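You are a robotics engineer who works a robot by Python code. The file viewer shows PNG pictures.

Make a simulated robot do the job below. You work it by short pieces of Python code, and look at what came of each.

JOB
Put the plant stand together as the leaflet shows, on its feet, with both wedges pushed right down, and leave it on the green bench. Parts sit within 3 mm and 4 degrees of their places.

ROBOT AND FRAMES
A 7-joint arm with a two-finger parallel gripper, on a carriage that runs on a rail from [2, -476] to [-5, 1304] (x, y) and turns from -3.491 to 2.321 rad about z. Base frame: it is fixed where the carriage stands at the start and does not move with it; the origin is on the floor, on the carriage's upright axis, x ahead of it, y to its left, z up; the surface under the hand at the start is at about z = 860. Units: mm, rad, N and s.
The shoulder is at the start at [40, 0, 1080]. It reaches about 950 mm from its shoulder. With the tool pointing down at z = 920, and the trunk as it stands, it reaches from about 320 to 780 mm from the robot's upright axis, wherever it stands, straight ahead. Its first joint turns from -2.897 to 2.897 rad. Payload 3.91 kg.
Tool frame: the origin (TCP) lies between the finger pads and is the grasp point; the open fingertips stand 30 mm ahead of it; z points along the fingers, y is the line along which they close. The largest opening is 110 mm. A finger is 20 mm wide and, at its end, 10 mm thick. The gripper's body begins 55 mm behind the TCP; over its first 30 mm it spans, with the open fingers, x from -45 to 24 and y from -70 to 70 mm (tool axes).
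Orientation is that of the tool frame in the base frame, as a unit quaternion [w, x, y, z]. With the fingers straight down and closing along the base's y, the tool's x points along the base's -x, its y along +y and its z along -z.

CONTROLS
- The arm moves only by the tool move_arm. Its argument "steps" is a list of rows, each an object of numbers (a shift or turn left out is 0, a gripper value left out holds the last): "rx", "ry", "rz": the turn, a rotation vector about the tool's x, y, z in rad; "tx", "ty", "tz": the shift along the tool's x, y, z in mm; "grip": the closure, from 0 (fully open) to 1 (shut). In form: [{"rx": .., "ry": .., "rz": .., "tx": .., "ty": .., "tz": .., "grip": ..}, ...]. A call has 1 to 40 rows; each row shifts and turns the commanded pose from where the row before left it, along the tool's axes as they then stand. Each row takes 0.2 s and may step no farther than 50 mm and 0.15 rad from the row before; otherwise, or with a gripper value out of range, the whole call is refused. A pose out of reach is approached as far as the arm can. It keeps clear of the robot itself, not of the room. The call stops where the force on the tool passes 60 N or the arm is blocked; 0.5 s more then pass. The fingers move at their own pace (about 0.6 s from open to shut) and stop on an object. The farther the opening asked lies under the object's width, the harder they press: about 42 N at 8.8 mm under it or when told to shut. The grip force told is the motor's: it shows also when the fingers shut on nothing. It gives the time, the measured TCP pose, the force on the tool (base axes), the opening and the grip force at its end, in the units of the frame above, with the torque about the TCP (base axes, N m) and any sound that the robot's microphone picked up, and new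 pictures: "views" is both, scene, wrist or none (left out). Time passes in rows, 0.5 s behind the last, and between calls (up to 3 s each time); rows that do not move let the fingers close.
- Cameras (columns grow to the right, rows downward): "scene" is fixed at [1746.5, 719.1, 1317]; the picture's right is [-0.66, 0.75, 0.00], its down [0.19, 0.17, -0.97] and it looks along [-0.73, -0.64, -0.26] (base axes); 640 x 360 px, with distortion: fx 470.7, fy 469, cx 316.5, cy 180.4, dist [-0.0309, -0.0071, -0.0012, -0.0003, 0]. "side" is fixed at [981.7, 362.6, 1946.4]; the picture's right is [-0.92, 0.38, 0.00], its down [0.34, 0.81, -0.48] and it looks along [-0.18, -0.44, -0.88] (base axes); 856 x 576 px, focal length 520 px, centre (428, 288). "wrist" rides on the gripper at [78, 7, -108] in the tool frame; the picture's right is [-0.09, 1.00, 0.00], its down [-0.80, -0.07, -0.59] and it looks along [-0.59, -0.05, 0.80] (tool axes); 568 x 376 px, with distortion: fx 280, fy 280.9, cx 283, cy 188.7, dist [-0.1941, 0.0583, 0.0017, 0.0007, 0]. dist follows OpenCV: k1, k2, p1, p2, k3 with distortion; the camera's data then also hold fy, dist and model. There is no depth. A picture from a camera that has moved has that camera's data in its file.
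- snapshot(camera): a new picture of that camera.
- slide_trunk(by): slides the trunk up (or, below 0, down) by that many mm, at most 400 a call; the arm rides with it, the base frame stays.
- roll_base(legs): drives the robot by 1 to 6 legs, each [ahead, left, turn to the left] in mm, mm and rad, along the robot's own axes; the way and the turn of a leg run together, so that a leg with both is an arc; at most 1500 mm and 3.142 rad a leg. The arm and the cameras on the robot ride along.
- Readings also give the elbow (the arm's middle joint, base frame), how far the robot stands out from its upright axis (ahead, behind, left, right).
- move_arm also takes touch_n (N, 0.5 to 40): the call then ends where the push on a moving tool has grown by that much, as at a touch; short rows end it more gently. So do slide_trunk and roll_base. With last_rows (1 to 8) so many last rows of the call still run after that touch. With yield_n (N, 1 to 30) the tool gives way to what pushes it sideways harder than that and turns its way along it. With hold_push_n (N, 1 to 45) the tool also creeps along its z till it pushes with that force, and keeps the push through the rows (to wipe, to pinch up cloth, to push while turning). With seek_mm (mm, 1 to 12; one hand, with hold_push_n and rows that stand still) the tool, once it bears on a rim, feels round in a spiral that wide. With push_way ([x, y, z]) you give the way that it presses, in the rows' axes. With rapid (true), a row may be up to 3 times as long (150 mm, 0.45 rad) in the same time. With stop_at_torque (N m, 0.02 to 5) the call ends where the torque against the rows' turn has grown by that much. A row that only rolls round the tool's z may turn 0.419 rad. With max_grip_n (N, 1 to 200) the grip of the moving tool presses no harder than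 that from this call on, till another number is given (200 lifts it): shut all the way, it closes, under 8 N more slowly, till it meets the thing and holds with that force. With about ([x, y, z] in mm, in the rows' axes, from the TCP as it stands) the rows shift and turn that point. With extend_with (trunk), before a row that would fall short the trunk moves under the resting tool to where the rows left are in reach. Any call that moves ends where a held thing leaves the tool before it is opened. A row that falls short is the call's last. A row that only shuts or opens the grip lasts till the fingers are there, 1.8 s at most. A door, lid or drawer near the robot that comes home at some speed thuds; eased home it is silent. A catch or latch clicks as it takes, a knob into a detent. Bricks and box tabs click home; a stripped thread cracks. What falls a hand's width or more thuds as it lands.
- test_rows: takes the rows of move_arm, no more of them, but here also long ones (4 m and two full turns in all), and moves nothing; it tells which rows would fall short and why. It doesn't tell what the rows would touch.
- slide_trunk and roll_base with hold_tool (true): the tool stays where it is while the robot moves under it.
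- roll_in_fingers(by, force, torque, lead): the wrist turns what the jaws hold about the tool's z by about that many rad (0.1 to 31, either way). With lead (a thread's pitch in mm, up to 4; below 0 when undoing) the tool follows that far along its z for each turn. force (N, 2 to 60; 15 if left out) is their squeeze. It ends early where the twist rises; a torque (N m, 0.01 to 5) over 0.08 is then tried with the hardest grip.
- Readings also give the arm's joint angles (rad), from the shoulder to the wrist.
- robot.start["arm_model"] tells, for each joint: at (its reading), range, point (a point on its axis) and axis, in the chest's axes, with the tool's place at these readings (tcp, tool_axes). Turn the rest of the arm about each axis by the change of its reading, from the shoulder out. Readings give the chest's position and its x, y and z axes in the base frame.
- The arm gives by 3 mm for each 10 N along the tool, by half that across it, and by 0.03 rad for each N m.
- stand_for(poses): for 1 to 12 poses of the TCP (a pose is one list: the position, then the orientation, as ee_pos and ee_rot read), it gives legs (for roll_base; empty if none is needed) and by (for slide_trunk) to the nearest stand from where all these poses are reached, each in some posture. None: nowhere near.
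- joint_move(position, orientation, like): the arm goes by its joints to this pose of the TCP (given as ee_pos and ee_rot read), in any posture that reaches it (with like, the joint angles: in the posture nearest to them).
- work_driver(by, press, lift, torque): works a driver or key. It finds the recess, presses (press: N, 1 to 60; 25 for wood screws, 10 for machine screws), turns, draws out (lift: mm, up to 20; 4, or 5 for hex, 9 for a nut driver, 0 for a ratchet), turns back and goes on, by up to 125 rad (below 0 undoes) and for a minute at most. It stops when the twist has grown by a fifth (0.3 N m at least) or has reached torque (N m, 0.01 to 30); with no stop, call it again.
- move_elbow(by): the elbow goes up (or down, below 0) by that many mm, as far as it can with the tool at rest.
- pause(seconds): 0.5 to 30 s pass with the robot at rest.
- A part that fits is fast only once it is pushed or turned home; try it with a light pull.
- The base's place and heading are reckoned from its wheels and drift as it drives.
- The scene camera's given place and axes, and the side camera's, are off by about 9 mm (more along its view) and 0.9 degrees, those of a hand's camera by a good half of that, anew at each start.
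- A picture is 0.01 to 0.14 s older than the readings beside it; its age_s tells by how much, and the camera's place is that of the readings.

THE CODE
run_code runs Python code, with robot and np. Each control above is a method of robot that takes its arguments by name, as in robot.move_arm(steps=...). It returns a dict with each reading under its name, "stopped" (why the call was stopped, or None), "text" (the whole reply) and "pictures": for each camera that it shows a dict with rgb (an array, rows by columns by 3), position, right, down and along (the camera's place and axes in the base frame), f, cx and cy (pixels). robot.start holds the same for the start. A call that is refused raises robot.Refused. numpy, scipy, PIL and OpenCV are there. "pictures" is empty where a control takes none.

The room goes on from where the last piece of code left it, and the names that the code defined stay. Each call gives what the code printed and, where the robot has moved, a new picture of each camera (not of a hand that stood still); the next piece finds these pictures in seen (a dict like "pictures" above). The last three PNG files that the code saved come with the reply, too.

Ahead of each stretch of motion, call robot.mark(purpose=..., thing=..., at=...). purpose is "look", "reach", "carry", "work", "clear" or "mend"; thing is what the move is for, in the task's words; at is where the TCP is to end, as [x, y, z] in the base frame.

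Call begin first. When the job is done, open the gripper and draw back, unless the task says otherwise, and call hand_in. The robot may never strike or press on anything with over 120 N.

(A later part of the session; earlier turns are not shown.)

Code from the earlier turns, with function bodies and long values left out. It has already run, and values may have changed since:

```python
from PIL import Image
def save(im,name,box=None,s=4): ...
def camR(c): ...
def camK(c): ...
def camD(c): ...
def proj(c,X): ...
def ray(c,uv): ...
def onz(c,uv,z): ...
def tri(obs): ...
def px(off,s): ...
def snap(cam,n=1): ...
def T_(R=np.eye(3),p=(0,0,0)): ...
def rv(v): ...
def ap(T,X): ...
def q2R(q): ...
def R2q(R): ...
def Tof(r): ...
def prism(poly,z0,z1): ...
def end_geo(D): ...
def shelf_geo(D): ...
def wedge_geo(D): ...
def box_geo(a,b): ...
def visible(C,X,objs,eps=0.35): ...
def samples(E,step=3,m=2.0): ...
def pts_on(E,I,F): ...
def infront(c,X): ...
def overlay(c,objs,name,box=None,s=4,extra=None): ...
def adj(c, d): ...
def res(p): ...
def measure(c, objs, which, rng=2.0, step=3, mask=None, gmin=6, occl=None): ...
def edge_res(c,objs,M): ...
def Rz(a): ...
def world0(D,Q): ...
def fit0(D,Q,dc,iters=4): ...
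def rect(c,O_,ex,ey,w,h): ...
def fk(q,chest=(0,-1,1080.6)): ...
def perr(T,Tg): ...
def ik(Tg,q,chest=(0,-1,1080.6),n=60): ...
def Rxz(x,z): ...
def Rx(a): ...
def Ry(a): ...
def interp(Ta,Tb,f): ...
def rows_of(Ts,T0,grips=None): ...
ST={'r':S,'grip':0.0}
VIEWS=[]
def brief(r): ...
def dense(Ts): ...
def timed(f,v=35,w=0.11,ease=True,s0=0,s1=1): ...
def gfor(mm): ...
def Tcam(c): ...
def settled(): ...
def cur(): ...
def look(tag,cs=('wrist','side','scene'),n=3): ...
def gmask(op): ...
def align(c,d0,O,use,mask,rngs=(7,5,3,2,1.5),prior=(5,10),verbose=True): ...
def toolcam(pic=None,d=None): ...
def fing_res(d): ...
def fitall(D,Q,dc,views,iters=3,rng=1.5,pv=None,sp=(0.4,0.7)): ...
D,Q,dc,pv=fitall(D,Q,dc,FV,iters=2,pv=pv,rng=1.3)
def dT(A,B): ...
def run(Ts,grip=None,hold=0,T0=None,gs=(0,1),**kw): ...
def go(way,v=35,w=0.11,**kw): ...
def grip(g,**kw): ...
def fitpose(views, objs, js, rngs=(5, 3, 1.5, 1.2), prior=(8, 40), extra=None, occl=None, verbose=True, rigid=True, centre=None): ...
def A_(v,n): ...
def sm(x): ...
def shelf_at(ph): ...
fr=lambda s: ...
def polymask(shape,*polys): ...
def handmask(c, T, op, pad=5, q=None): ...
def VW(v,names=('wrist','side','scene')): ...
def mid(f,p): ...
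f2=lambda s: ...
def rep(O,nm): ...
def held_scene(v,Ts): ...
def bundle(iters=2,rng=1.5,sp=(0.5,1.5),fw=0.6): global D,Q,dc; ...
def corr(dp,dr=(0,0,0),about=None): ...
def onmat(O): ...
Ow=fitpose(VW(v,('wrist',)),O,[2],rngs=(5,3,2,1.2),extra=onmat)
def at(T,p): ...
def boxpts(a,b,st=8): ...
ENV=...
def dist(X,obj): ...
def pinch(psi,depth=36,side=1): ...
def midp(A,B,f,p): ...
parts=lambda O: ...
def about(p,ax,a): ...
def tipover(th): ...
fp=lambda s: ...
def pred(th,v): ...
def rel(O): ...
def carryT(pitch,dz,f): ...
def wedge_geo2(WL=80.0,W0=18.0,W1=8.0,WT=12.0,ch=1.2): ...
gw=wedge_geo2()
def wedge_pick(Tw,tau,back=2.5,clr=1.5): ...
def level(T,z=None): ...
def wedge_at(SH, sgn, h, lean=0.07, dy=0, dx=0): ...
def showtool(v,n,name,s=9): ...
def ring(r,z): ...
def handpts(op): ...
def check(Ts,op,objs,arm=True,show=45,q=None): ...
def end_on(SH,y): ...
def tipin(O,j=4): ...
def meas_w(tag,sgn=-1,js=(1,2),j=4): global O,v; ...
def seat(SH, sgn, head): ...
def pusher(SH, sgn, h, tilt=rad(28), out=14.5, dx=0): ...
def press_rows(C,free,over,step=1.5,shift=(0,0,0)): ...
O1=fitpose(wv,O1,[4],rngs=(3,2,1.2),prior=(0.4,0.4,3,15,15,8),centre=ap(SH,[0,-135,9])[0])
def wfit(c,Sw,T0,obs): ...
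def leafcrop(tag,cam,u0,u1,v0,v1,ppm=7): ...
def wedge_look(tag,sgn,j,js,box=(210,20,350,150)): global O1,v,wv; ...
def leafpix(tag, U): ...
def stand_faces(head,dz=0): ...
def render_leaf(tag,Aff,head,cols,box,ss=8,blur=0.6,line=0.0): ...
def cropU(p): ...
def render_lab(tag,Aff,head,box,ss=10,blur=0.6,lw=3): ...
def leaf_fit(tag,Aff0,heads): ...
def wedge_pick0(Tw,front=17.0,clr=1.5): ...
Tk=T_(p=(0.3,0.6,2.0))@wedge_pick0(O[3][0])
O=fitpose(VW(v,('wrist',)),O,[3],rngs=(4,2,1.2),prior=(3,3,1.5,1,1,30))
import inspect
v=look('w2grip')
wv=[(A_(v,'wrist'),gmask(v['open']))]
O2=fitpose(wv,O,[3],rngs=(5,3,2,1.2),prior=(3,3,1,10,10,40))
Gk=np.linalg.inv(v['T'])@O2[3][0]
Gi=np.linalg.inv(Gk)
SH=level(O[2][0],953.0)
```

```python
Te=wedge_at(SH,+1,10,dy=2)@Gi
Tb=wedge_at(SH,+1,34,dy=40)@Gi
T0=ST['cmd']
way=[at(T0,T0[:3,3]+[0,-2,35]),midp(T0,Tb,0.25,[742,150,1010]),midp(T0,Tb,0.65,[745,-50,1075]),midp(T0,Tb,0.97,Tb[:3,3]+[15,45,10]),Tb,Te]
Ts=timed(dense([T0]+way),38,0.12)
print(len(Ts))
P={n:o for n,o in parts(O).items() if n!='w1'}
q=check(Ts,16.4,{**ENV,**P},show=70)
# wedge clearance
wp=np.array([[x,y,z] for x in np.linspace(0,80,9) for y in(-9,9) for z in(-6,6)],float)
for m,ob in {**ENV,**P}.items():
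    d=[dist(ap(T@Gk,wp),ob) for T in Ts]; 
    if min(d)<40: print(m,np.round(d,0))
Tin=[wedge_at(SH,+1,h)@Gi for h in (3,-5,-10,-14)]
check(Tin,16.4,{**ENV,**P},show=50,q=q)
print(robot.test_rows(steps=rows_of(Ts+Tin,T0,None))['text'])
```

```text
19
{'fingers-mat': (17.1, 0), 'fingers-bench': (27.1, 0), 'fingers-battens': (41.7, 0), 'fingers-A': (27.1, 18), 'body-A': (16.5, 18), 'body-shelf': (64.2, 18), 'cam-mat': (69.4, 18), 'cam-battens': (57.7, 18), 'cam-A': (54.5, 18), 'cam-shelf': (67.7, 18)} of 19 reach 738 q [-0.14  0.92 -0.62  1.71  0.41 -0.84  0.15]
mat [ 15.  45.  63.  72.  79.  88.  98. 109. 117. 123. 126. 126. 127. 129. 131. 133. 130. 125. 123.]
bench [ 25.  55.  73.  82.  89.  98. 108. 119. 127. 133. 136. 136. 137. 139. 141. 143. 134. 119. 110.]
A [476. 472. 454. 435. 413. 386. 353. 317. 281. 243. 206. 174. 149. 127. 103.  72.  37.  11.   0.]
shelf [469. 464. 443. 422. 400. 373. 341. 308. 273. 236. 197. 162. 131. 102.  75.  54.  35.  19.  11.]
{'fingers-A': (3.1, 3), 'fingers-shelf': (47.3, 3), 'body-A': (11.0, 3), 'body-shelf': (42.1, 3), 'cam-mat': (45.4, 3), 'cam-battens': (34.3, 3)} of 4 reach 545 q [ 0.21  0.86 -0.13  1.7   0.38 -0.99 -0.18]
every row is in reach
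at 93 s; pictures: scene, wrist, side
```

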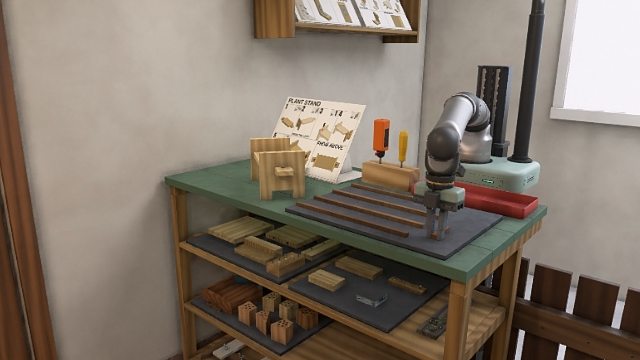

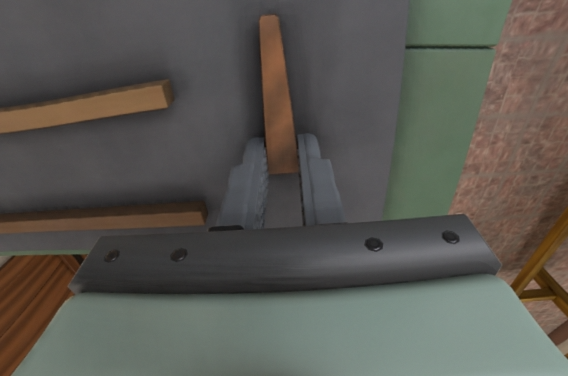

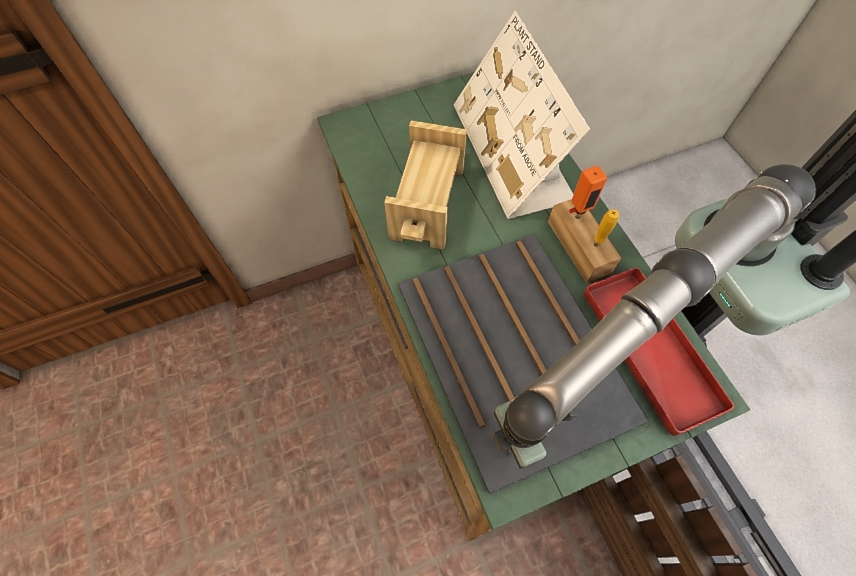

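```python
Te=wedge_at(SH,+1,11,dy=4)@Gi
way[-1]=Te
Ts=timed(dense([T0]+way),36,0.11)
robot.mark(purpose='carry',thing='second wedge',at=[float(x) for x in (wedge_at(SH,+1,-14)@Gi)[:3,3]])
r=run(Ts,hold=1)
v=look('w2over'); O[3]=(v['T']@Gk,gw)
print(tipin(O,3))
overlay(A_(v,'wrist'),O,'a.png',(0,0,568,260),2)
overlay(A_(v,'side'),O,'b.png',(370,170,470,270),9)
overlay(A_(v,'scene'),O,'c.png',(240,110,330,205),9)
```

```text
t 96.9 pos [ 727.7 -275.  1043.2] x [-0.045, -0.06, -0.997] z [0.825, -0.565, -0.003] F [-0.7, -0.4, 0.0] M [-0.03, -0.01, -0.01] open 16.4 41.7 
  q [-0.515, 1.471, -1.382, 1.712, 0.22, -0.607, 1.143] elbow [390.9, 154.6, 1112.8] chest [-0.2, -0.3, 1081.6] stopped None
  | joints allow a turn about the tool's z of: [5.061, -5.236]
  rows 21 settled [ 726.42 -274.66 1043.46] minus target [-1.3   0.24 -1.46  0.15  1.48  4.44]
(array([ -1.18, 138.55,  19.7 ,  -0.7 , 144.31,  99.49]), [-0.006, -0.072, -0.997], [-1.0, -0.004, 0.006])
at 97 s; pictures: scene, wrist, side, a.png, b.png, c.png
```

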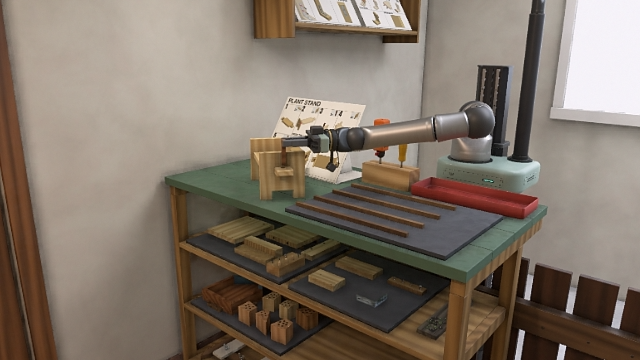

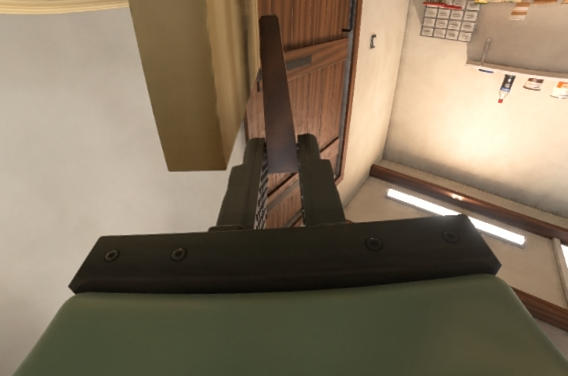

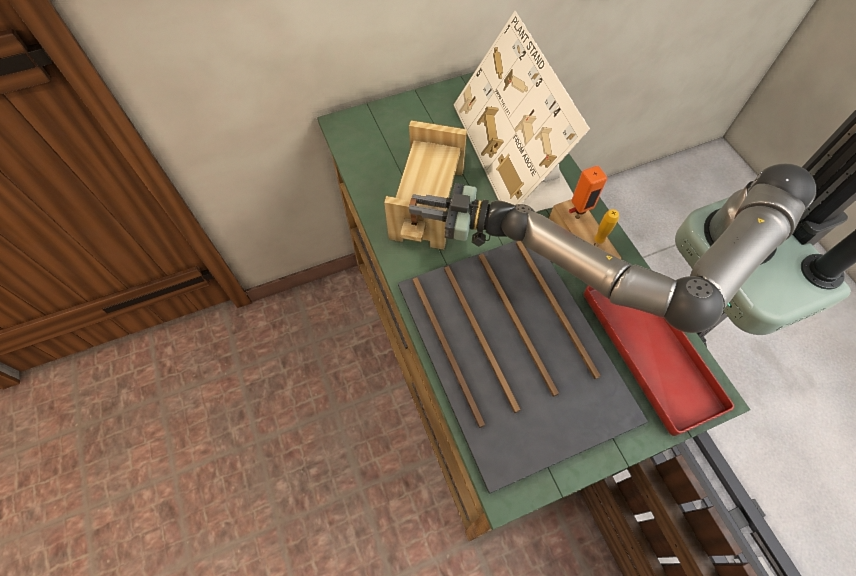

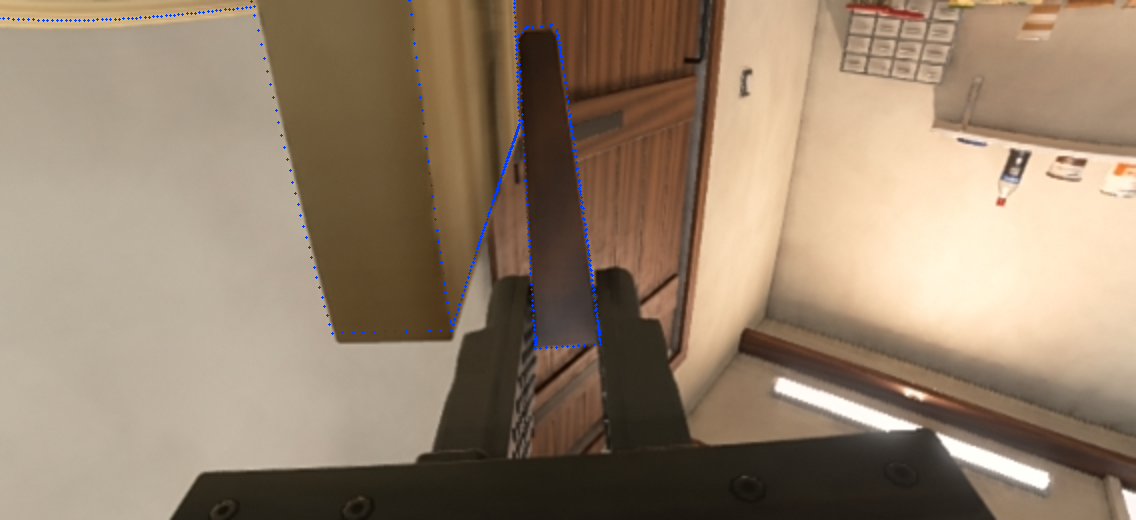

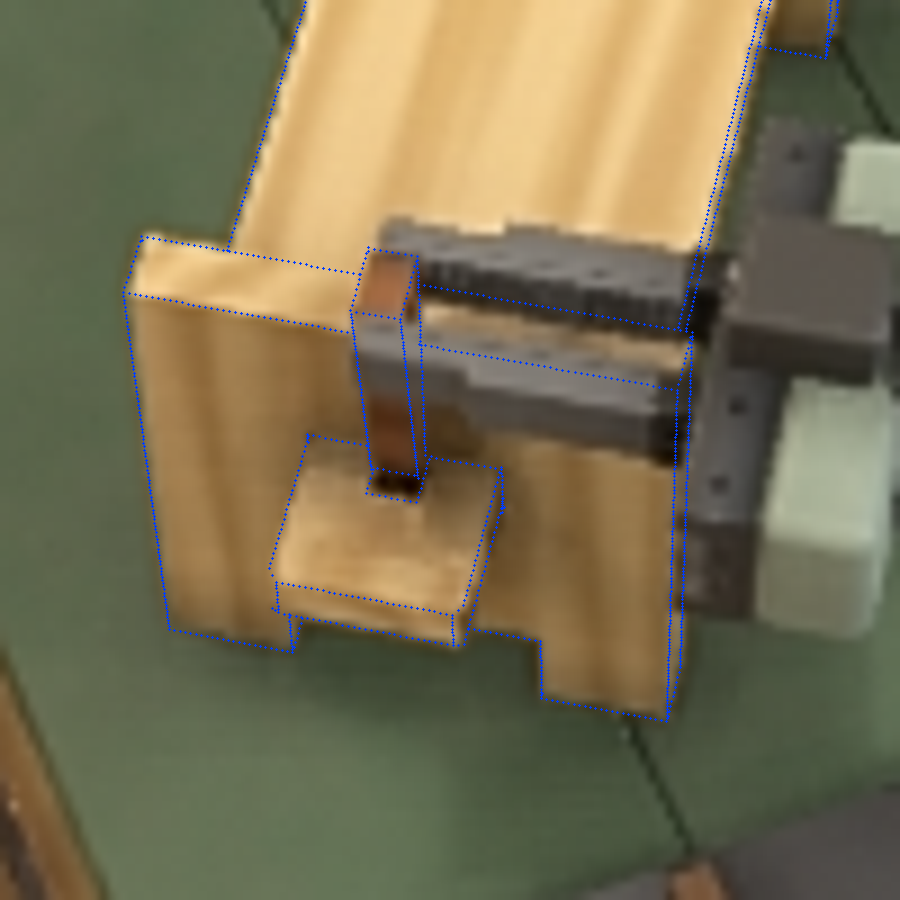

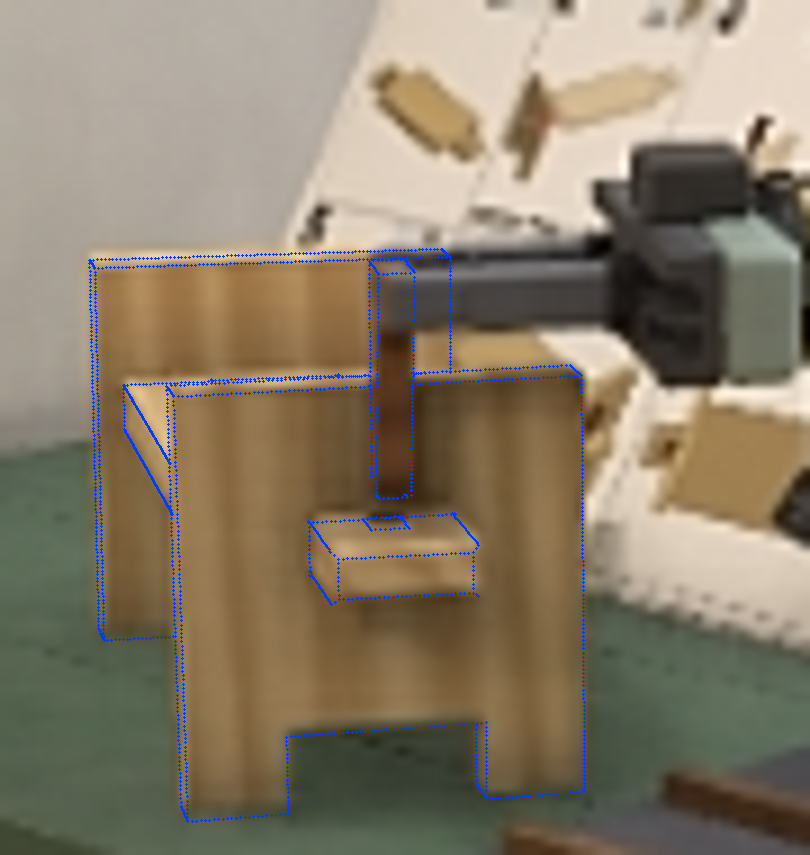

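```python
check([ST['cmd']]+Tin,16.4,{**ENV,**P},show=120)
cc=ap(O[2][0],[0,135,9])[0]
wv=[(A_(v,'wrist'),gmask(v['open']))]
Ow=fitpose(wv,O,[3],rngs=(3,2,1.2),prior=(2,1,0.3,5,30,30)); print('wedge in tool',np.round(np.linalg.inv(v['T'])@Ow[3][0],3))
O1=fitpose(wv,O,[0,1,2,4],rngs=(6,4,3,2,1.2),prior=(3,3,3,4,4,8),centre=cc); print(tipin(O1,3))
overlay(A_(v,'wrist'),O1,'a.png',(100,0,340,200),5)
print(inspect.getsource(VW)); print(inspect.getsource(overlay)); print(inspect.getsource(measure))
```

```text
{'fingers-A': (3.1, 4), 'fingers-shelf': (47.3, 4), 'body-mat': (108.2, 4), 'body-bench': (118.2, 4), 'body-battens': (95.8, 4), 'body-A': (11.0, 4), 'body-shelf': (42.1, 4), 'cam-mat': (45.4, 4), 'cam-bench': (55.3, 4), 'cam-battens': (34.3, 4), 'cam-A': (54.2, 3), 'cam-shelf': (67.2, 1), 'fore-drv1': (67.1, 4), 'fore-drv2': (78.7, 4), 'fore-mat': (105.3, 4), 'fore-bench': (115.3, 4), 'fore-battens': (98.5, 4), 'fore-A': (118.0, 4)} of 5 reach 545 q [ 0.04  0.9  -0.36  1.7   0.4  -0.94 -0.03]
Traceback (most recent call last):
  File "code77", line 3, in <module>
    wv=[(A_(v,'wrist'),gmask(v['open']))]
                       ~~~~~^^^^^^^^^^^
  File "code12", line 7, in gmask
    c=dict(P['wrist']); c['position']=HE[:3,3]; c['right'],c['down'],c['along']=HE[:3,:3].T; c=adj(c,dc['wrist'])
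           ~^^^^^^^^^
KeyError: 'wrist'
at 97 s; pictures: none, as the robot has not moved
```

```python
PT=P; P=robot.start['pictures']; print(P.keys())
wv=[(A_(v,'wrist'),gmask(v['open']))]
Ow=fitpose(wv,O,[3],rngs=(3,2,1.2),prior=(2,1,0.3,5,30,30)); print('wedge in tool',np.round(np.linalg.inv(v['T'])@Ow[3][0],3))
O1=fitpose(wv,O,[0,1,2,4],rngs=(6,4,3,2,1.2),prior=(3,3,3,4,4,8),centre=cc); print(tipin(O1,3))
overlay(A_(v,'wrist'),O1,'a.png',(100,0,340,200),5)
```

```text
dict_keys(['scene', 'wrist', 'side'])
fitpose [ 0.42 -0.1  -0.02 -0.17  6.74 11.69] n [14] rms 0.27 sd [ 0.47  0.37  0.29  4.92 11.88 31.9 ]
wedge in tool [[ 1.   -0.   -0.   -7.97]
 [-0.   -1.   -0.01  0.48]
 [-0.    0.01 -1.   26.03]
 [ 0.    0.    0.    1.  ]]
fitpose [ 1.1  -0.7   2.63  3.81 -0.32  3.66] n [95] rms 0.19 sd [0.11 0.12 0.13 0.81 1.6  0.89]
(array([ -2.5 , 138.54,  17.06,  -2.16, 144.57,  96.84]), [-0.004, -0.075, -0.997], [-1.0, -0.001, 0.004])
at 97 s; pictures: a.png
```

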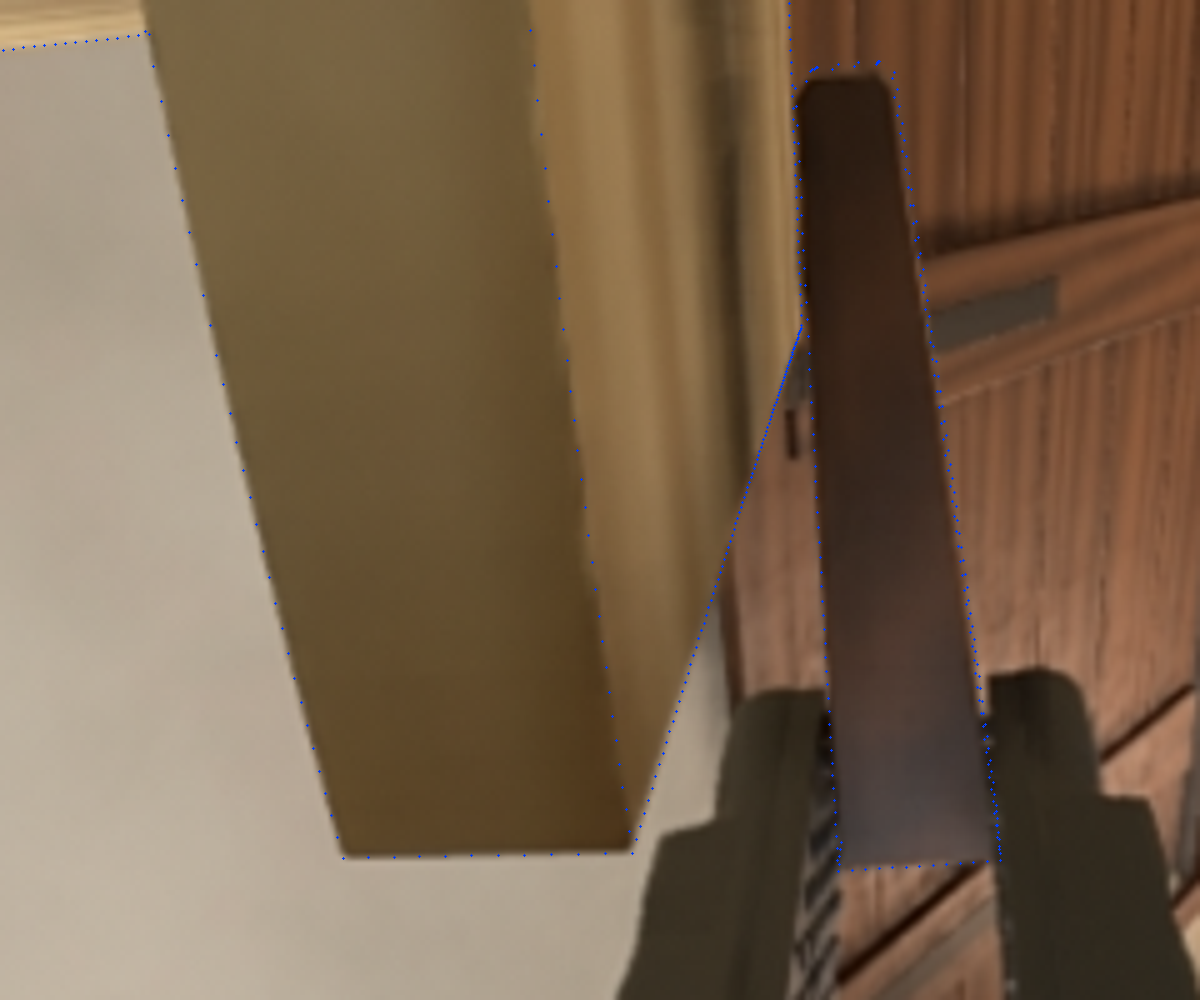

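```python
def fixed_meas(v,O,j=3):
    res={}
    for n in ('side','scene'):
        c=A_(v,n); m=handmask(c,v['T'],v['open'],q=ST['r']['joint angles'])
        Oa=fitpose([(c,m)],O,[0,2],rngs=(2,1.5,1.2),prior=(3,3,3,4,4,8),centre=cc)
        Ob=fitpose([(c,None)],Oa,[j],rngs=(1.5,1.2,1.0),prior=(3,3,3,1,1,1),centre=cc); print(n,tipin(Ob,j))
        res[n]=Ob
    return res
v2=look('w2over_b',cs=('side','scene'),n=8)
O[3]=(v2['T']@Gk,gw)
res=fixed_meas(v2,O)
c=A_(v2,'scene'); Image.fromarray(c['rgb']).crop((265,140,305,185)).resize((800,900),Image.BICUBIC).save('a.png')
overlay(c,res['scene'],'b.png',(265,140,305,185),20)
overlay(A_(v2,'side'),res['side'],'c.png',(393,195,438,245),18)
```

```text
fitpose [ -1.59  -1.76  -2.58 -11.93  -2.75  -0.09] n [185] rms 0.14 sd [0.36 1.3  1.87 2.98 2.15 1.21]
fitpose [-0.14  0.17  0.13  0.02  0.07 -0.02] n [17] rms 0.33 sd [0.67 1.78 2.39 1.   1.   1.  ]
side (array([ -0.95, 140.86,  22.47,   0.25, 145.97, 102.3 ]), [-0.015, -0.064, -0.998], [-1.0, -0.005, 0.015])
fitpose [-1.36 -0.13  2.33 -1.67 -7.38  4.19] n [141] rms 0.34 sd [1.97 1.79 0.78 2.69 4.29 2.86]
fitpose [-1.06  1.08 -0.03  0.04  0.04 -0.01] n [12] rms 0.37 sd [2.41 2.38 3.   1.   1.   1.  ]
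scene (array([ -1.55, 139.75,  17.33,  -0.49, 145.73,  97.1 ]), [-0.013, -0.075, -0.997], [-1.0, -0.0, 0.013])
at 97 s; pictures: a.png, b.png, c.png
```

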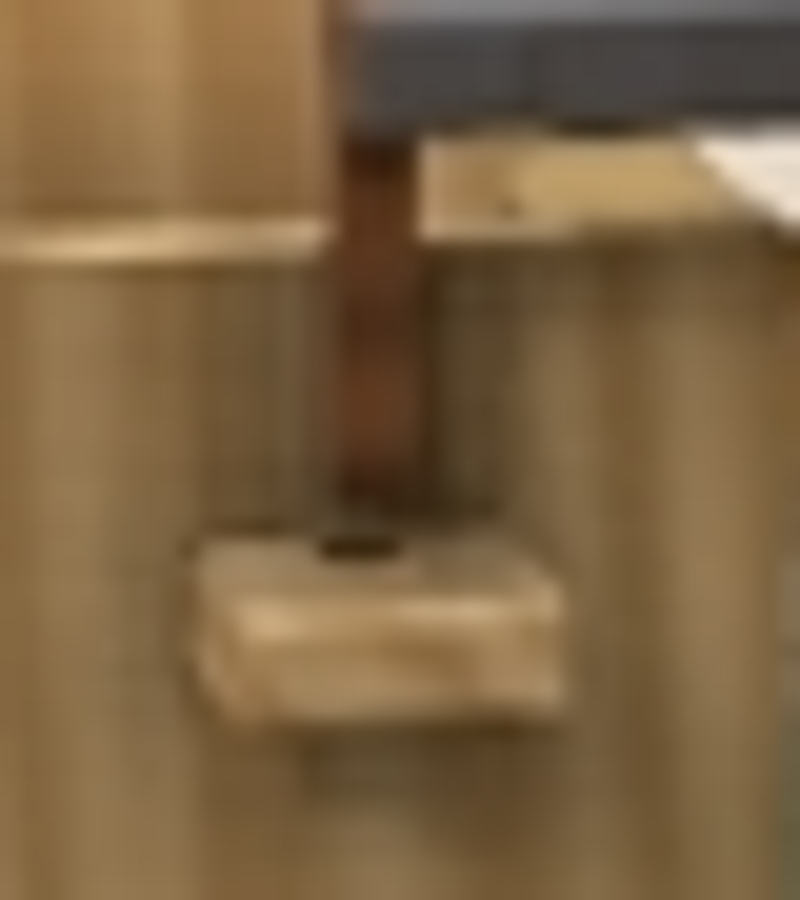

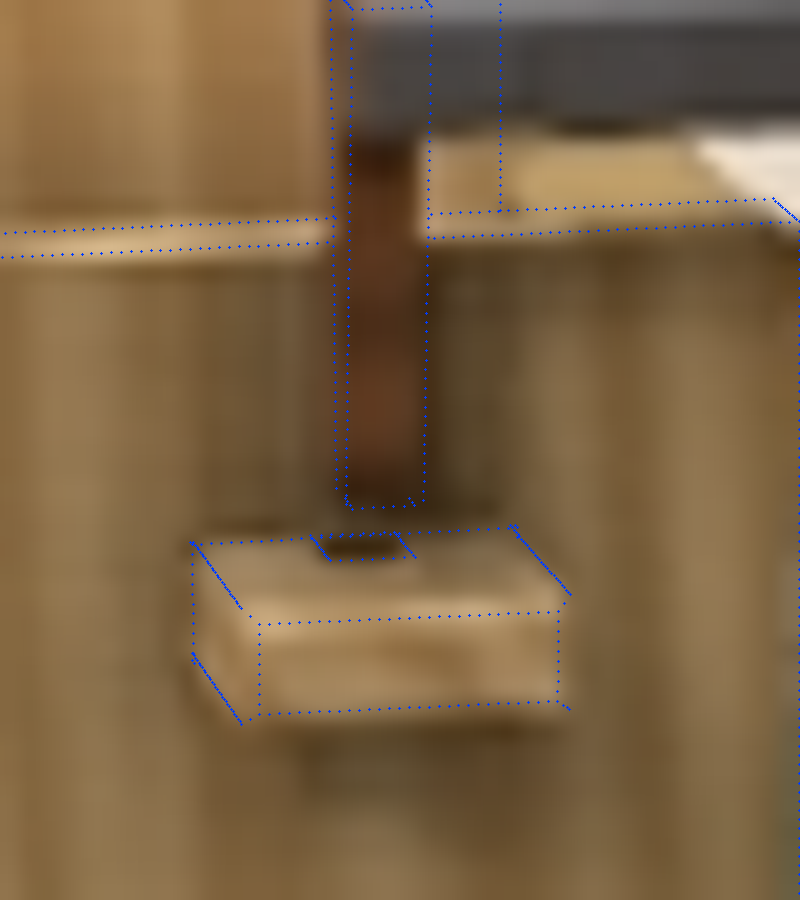

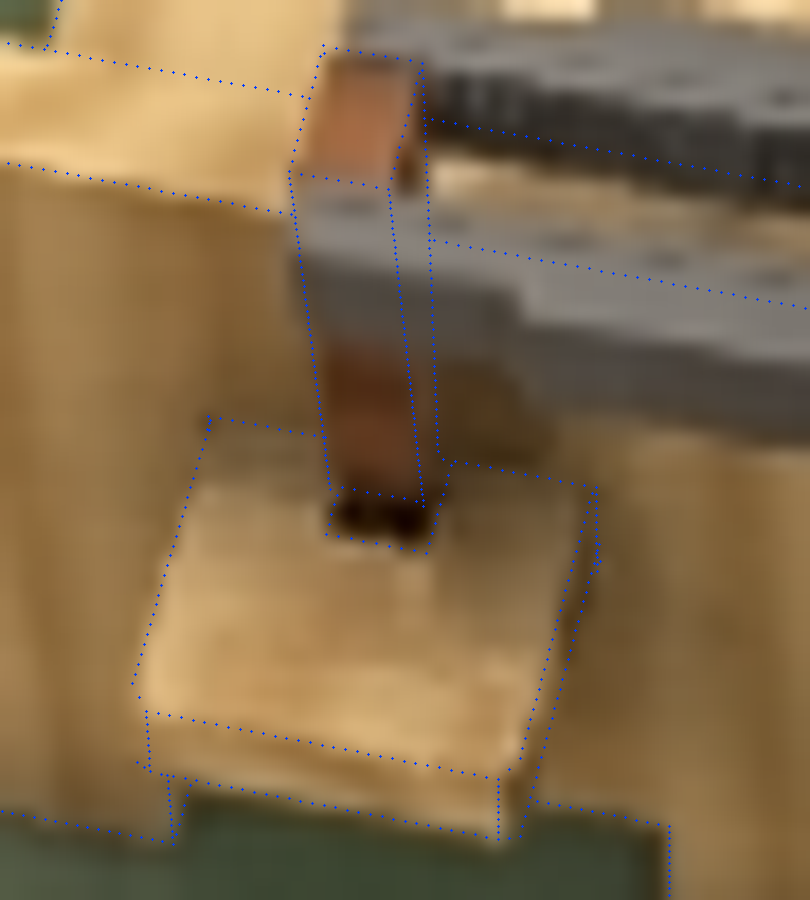

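```python
O=list(O1)
d=O[2][0][:3,:3]@np.array([1.8,-3.2,-5.5])
r=run([interp(ST['cmd'],corr(d),0.5),corr(d)],hold=1,touch_n=4)
v=look('w2mouth',n=8); O[3]=(v['T']@Gk,gw)
wv=[(A_(v,'wrist'),gmask(v['open']))]
O1=fitpose(wv,O,[0,1,2,4],rngs=(6,4,3,2,1.2),prior=(3,3,3,4,4,8),centre=cc); print(tipin(O1,3))
overlay(A_(v,'wrist'),O1,'a.png',(100,0,340,200),5)
res=fixed_meas(v,O1)
overlay(A_(v,'scene'),res['scene'],'b.png',(265,140,305,185),20)
overlay(A_(v,'side'),res['side'],'c.png',(393,195,438,245),18)
```

```text
t 97.6 pos [ 725.8 -278.6 1038.4] x [-0.045, -0.06, -0.997] z [0.825, -0.565, -0.003] F [-0.9, 0.1, -0.4] M [-0.03, -0.01, 0.0] open 16.4 41.5 
  q [-0.503, 1.48, -1.377, 1.703, 0.229, -0.611, 1.141] elbow [391.0, 153.0, 1108.1] chest [-0.2, -0.2, 1081.6] stopped None
  | joints allow a turn about the tool's z of: [5.061, -5.236]
  rows 3 settled [ 726.23 -277.26 1038.26] minus target [-1.2   1.28 -1.15 -0.1   3.94  3.04]
fitpose [-0.61  2.01 -0.2  -2.39  3.85 -3.28] n [55] rms 0.22 sd [0.11 0.21 0.17 3.79 2.54 1.94]
(array([  0.28, 134.78,  12.03,   0.62, 140.6 ,  91.82]), [-0.004, -0.073, -0.997], [-1.0, -0.003, 0.004])
fitpose [ -1.97  -2.76  -4.49 -13.05  -5.72  -0.52] n [185] rms 0.15 sd [0.39 1.41 2.04 3.01 2.3  1.21]
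fitpose [ 0.15 -1.16  0.85  0.01 -0.01 -0.01] n [18] rms 0.19 sd [0.67 1.91 2.55 1.   1.   1.  ]
side (array([  1.25, 137.22,  17.38,   2.56, 142.45,  97.2 ]), [-0.016, -0.065, -0.998], [-1.0, -0.003, 0.017])
fitpose [-0.81 -0.62  0.16 -4.13 -7.44  3.56] n [139] rms 0.32 sd [1.95 1.79 0.77 3.66 4.65 3.22]
fitpose [ 0.75 -0.76  0.02  0.01  0.01 -0.  ] n [6] rms 0.05 sd [2.26 2.24 3.   1.   1.   1.  ]
scene (array([  1.7 , 135.54,  11.88,   2.74, 141.43,  91.65]), [-0.013, -0.074, -0.997], [-1.0, 0.001, 0.013])
at 98 s; pictures: scene, wrist, side, a.png, b.png, c.png
```

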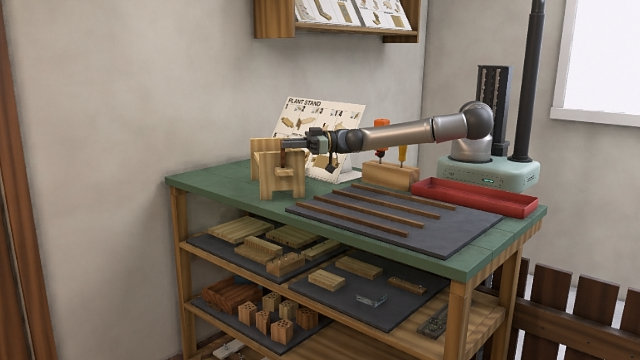

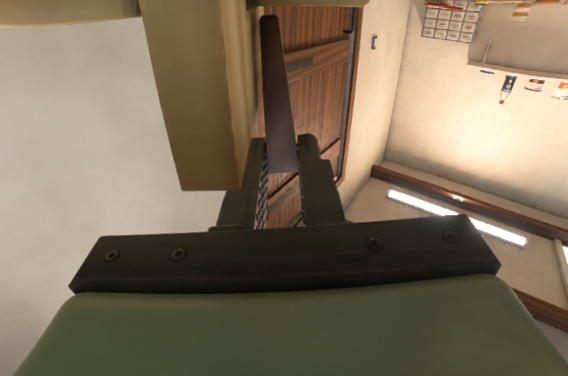

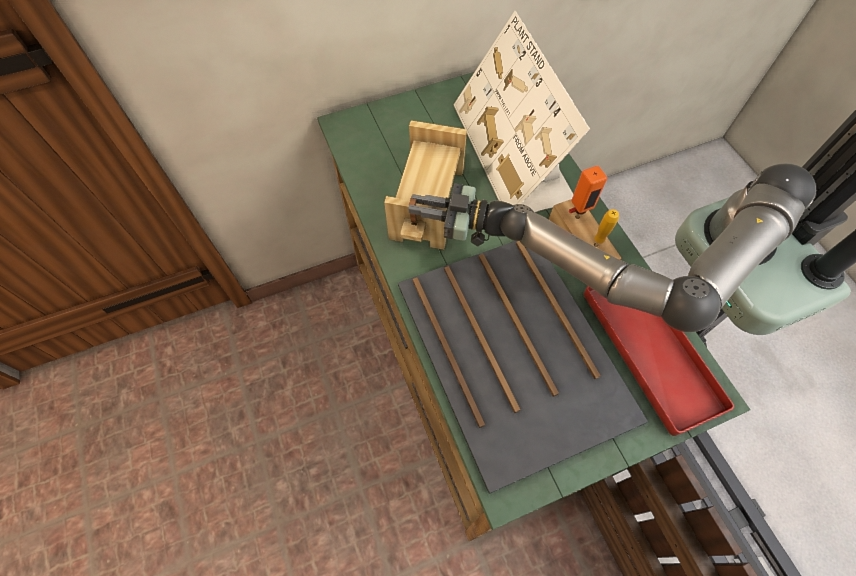

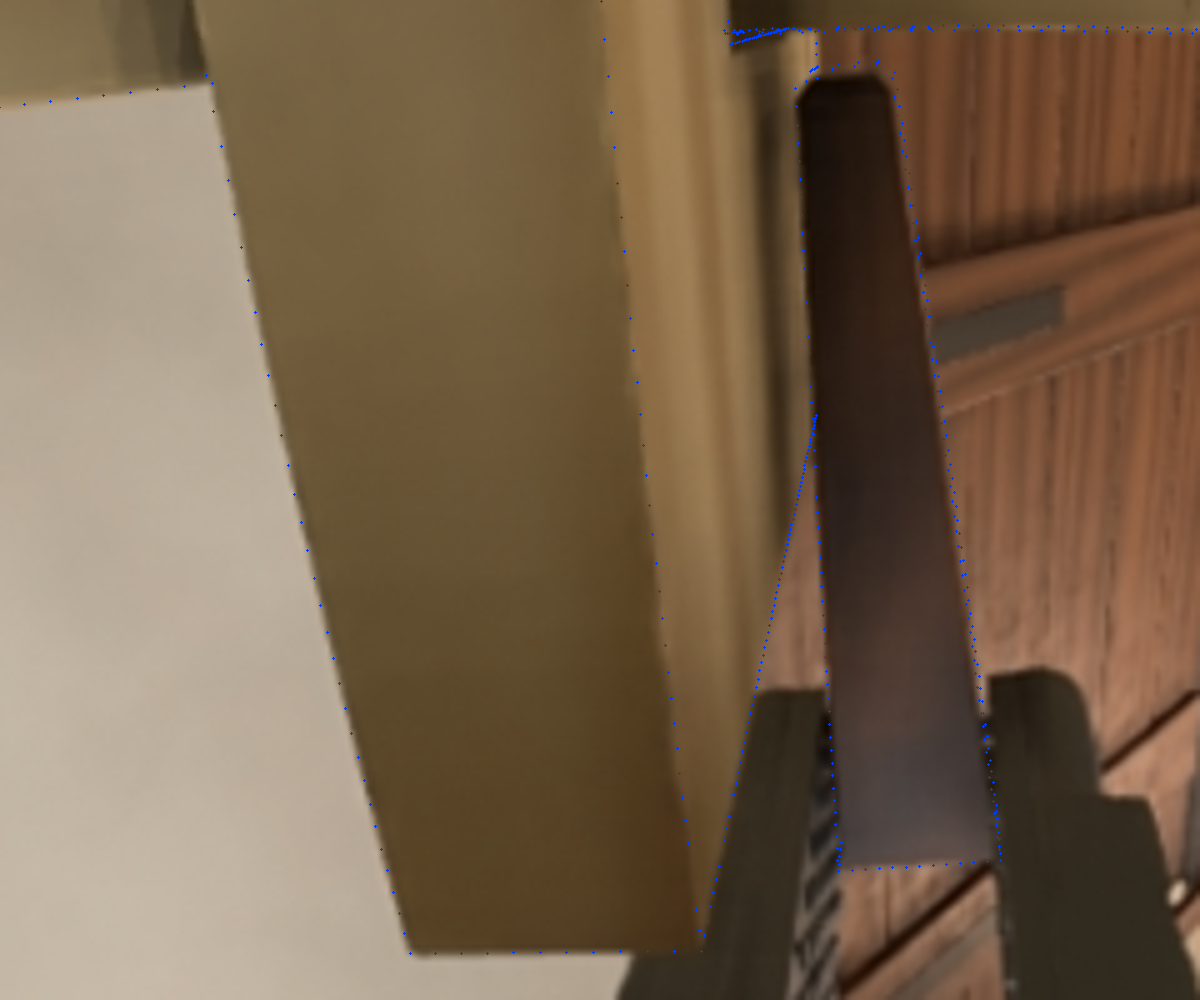

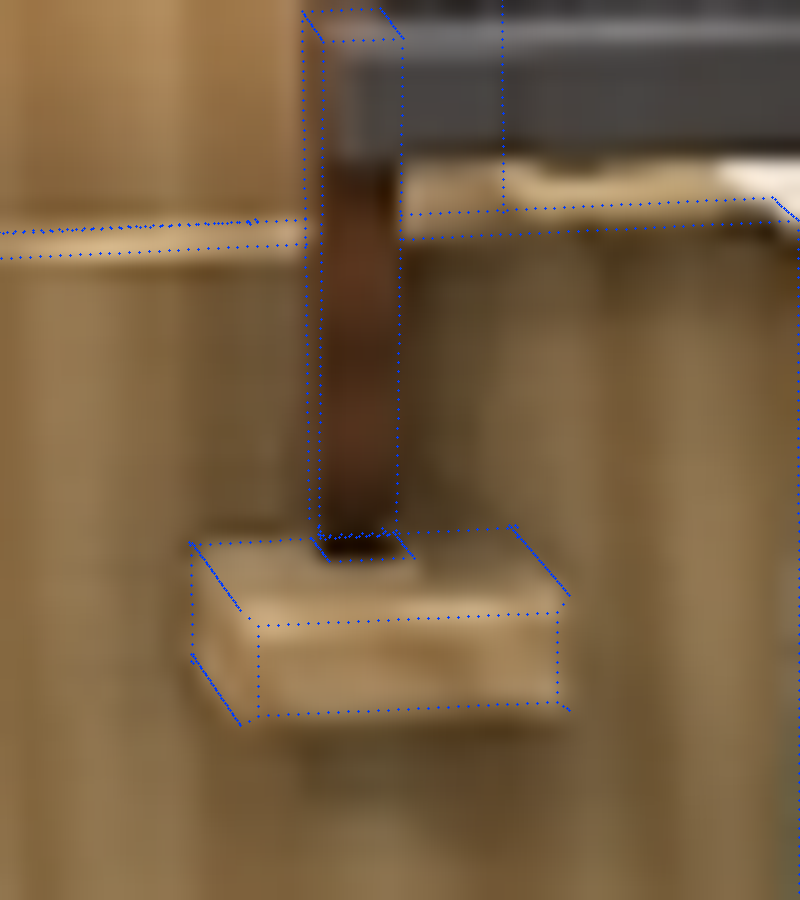

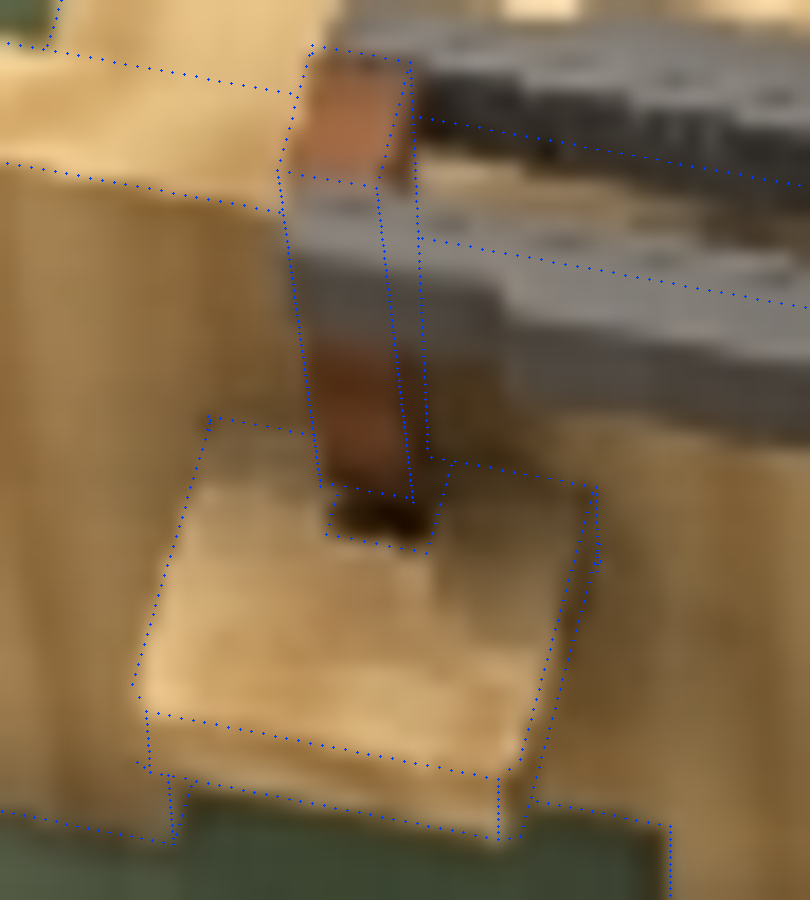

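```python
O=list(O1); Rs=level(O[2][0])[:3,:3]
Ts=[corr(Rs@np.array(d)) for d in([-1.0,-0.2,-1.2],[-1.0,-0.3,-4],[-1.0,-0.5,-8],[-1.0,-0.7,-12.5],[-1.0,-0.8,-16])]
r=run(Ts,hold=2,touch_n=4)
v=look('w2in',n=5); O[3]=(v['T']@Gk,gw)
wv=[(A_(v,'wrist'),gmask(v['open']))]
O1=fitpose(wv,O,[0,1,2,4],rngs=(6,4,3,2,1.2),prior=(3,3,3,4,4,8),centre=cc); print(tipin(O1,3))
overlay(A_(v,'wrist'),O1,'a.png',(100,0,380,240),4)
overlay(A_(v,'side'),O1,'c.png',(393,195,438,245),18)
check([v['T']],24,{n:o for n,o in parts(O1).items() if n!='w1'},arm=False)
```

```text
t 99.0 pos [ 724.5 -278.7 1034.8] x [-0.04, -0.062, -0.997] z [0.824, -0.567, 0.002] F [-0.2, -0.3, 0.0] M [0.0, -0.05, 0.02] open 16.4 41.6 
  q [-0.506, 1.489, -1.374, 1.709, 0.246, -0.618, 1.134] elbow [392.4, 149.3, 1107.8] chest [-0.3, -0.2, 1081.6] stopped stopped in row 4: the force on the tool changed by as much as was asked; the commanded pose now lies on the row's line, as far along as the tool got
  | joints allow a turn about the tool's z of: [5.061, -5.236]
  | stopped in row 4: the force on the tool changed by as much as was asked; the commanded pose now lies on the row's line, as far along as the tool got
  rows 7 settled [ 724.26 -277.37 1034.68] minus target [-1.9   1.27 11.27  0.16 -2.22  3.18]
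fitpose [ 0.03 -0.15  0.12  8.08 -0.23  2.39] n [67] rms 0.21 sd [0.12 0.14 0.12 2.75 1.71 1.62]
(array([ -1.05, 133.96,   8.44,  -1.44, 140.03,  88.2 ]), [0.005, -0.076, -0.997], [-1.0, -0.0, -0.005])
{'fingers-A': (14.6, 0), 'body-A': (12.6, 0)} of 1 reach 0 q [-0.51  1.49 -1.37  1.71  0.25 -0.62  1.13]
at 99 s; pictures: scene, wrist, side, a.png, c.png
```

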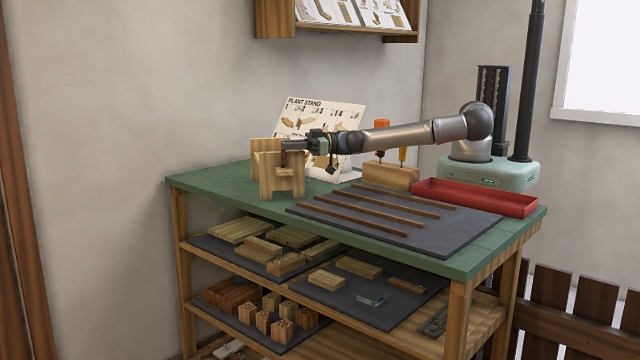

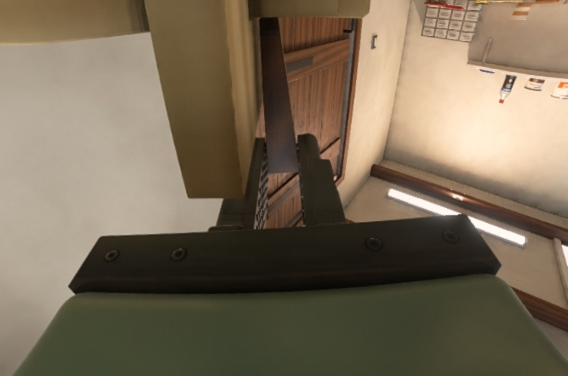

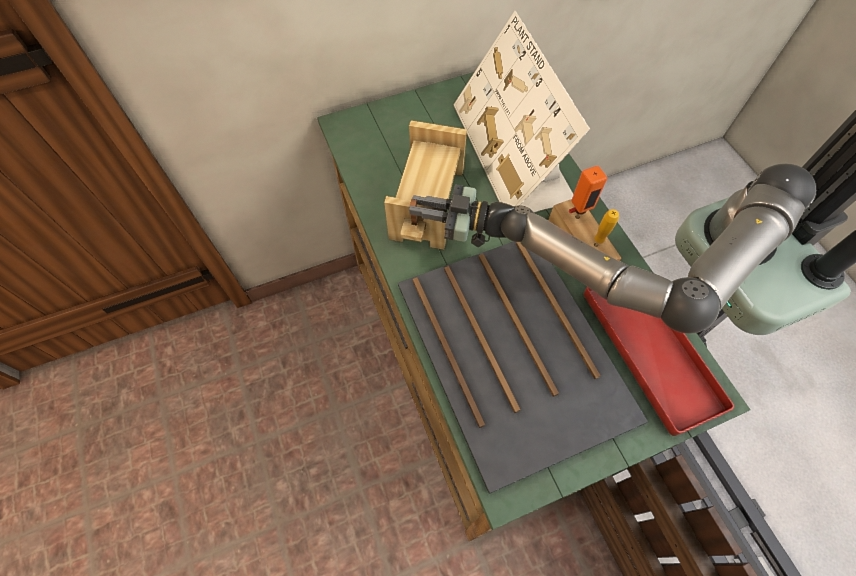

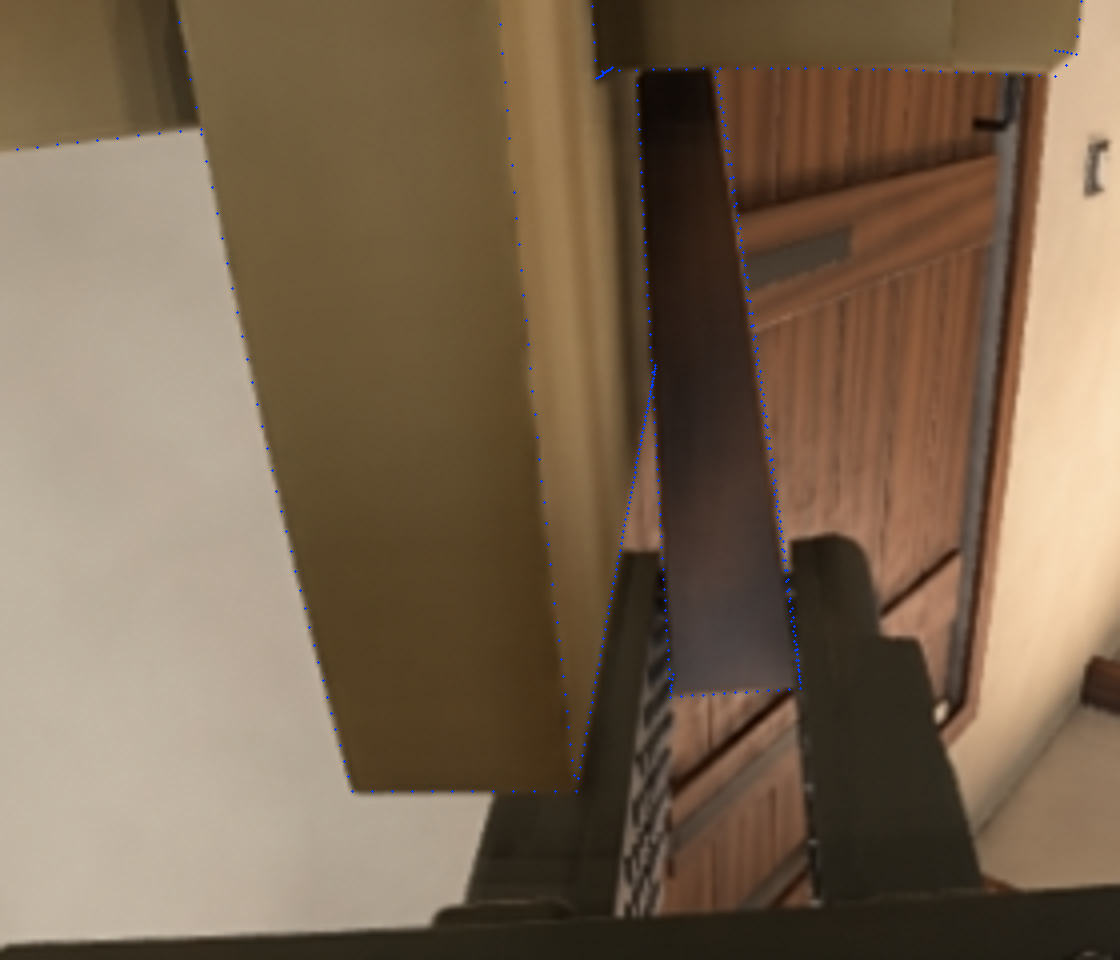

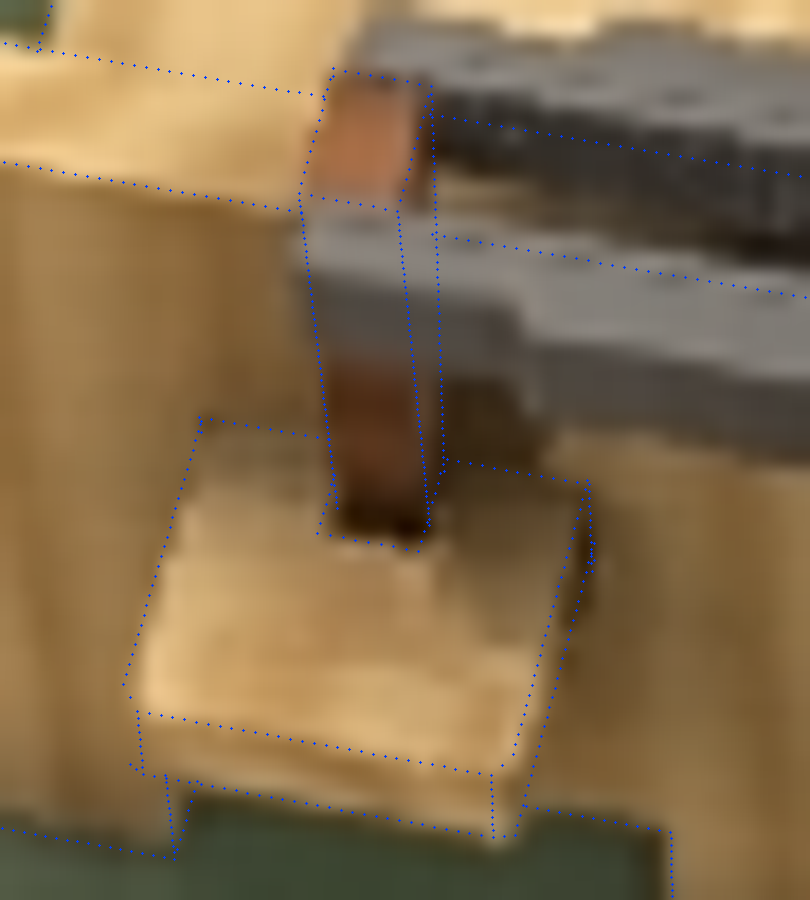

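```python
ims=[]
for i in (27,28,30,31,32,45,46,48,49):
    im=VIEWS[i]['wrist']['rgb']
    ims.append(np.array(Image.fromarray(im).crop((235,0,315,190)).resize((240,570),Image.BICUBIC)))
Image.fromarray(np.vstack([np.hstack(ims[:5]),np.hstack(ims[5:]+[ims[0]*0])])).save('a.png')
for i in (26,27,28,29,30,31,32,33,44,45,46,48,49): print(i,VIEWS[i]['tag'],VIEWS[i]['open'],VIEWS[i]['T'][:3,3])
```

```text
26 w1 37.7 [614.24 222.59 953.83]
27 w2 29.9 [615.74 220.16 901.4 ]
28 w3 16.5 [615.61 222.76 902.7 ]
29 w3b 16.5 [615.61 222.76 902.7 ]
30 w4 16.5 [ 563.51 -510.29 1122.41]
31 w5 16.5 [ 563.39 -507.04 1057.98]
32 w6 16.5 [ 566.05 -507.58 1052.63]
33 w7 16.5 [ 567.34 -506.86 1034.48]
44 x2 27.6 [739.8  221.63 902.75]
45 w2grip 16.4 [739.81 221.61 902.76]
46 w2over 16.4 [ 726.42 -274.66 1043.46]
48 w2mouth 16.4 [ 726.23 -277.26 1038.26]
49 w2in 16.4 [ 724.26 -277.37 1034.68]
at 99 s; pictures: a.png
```

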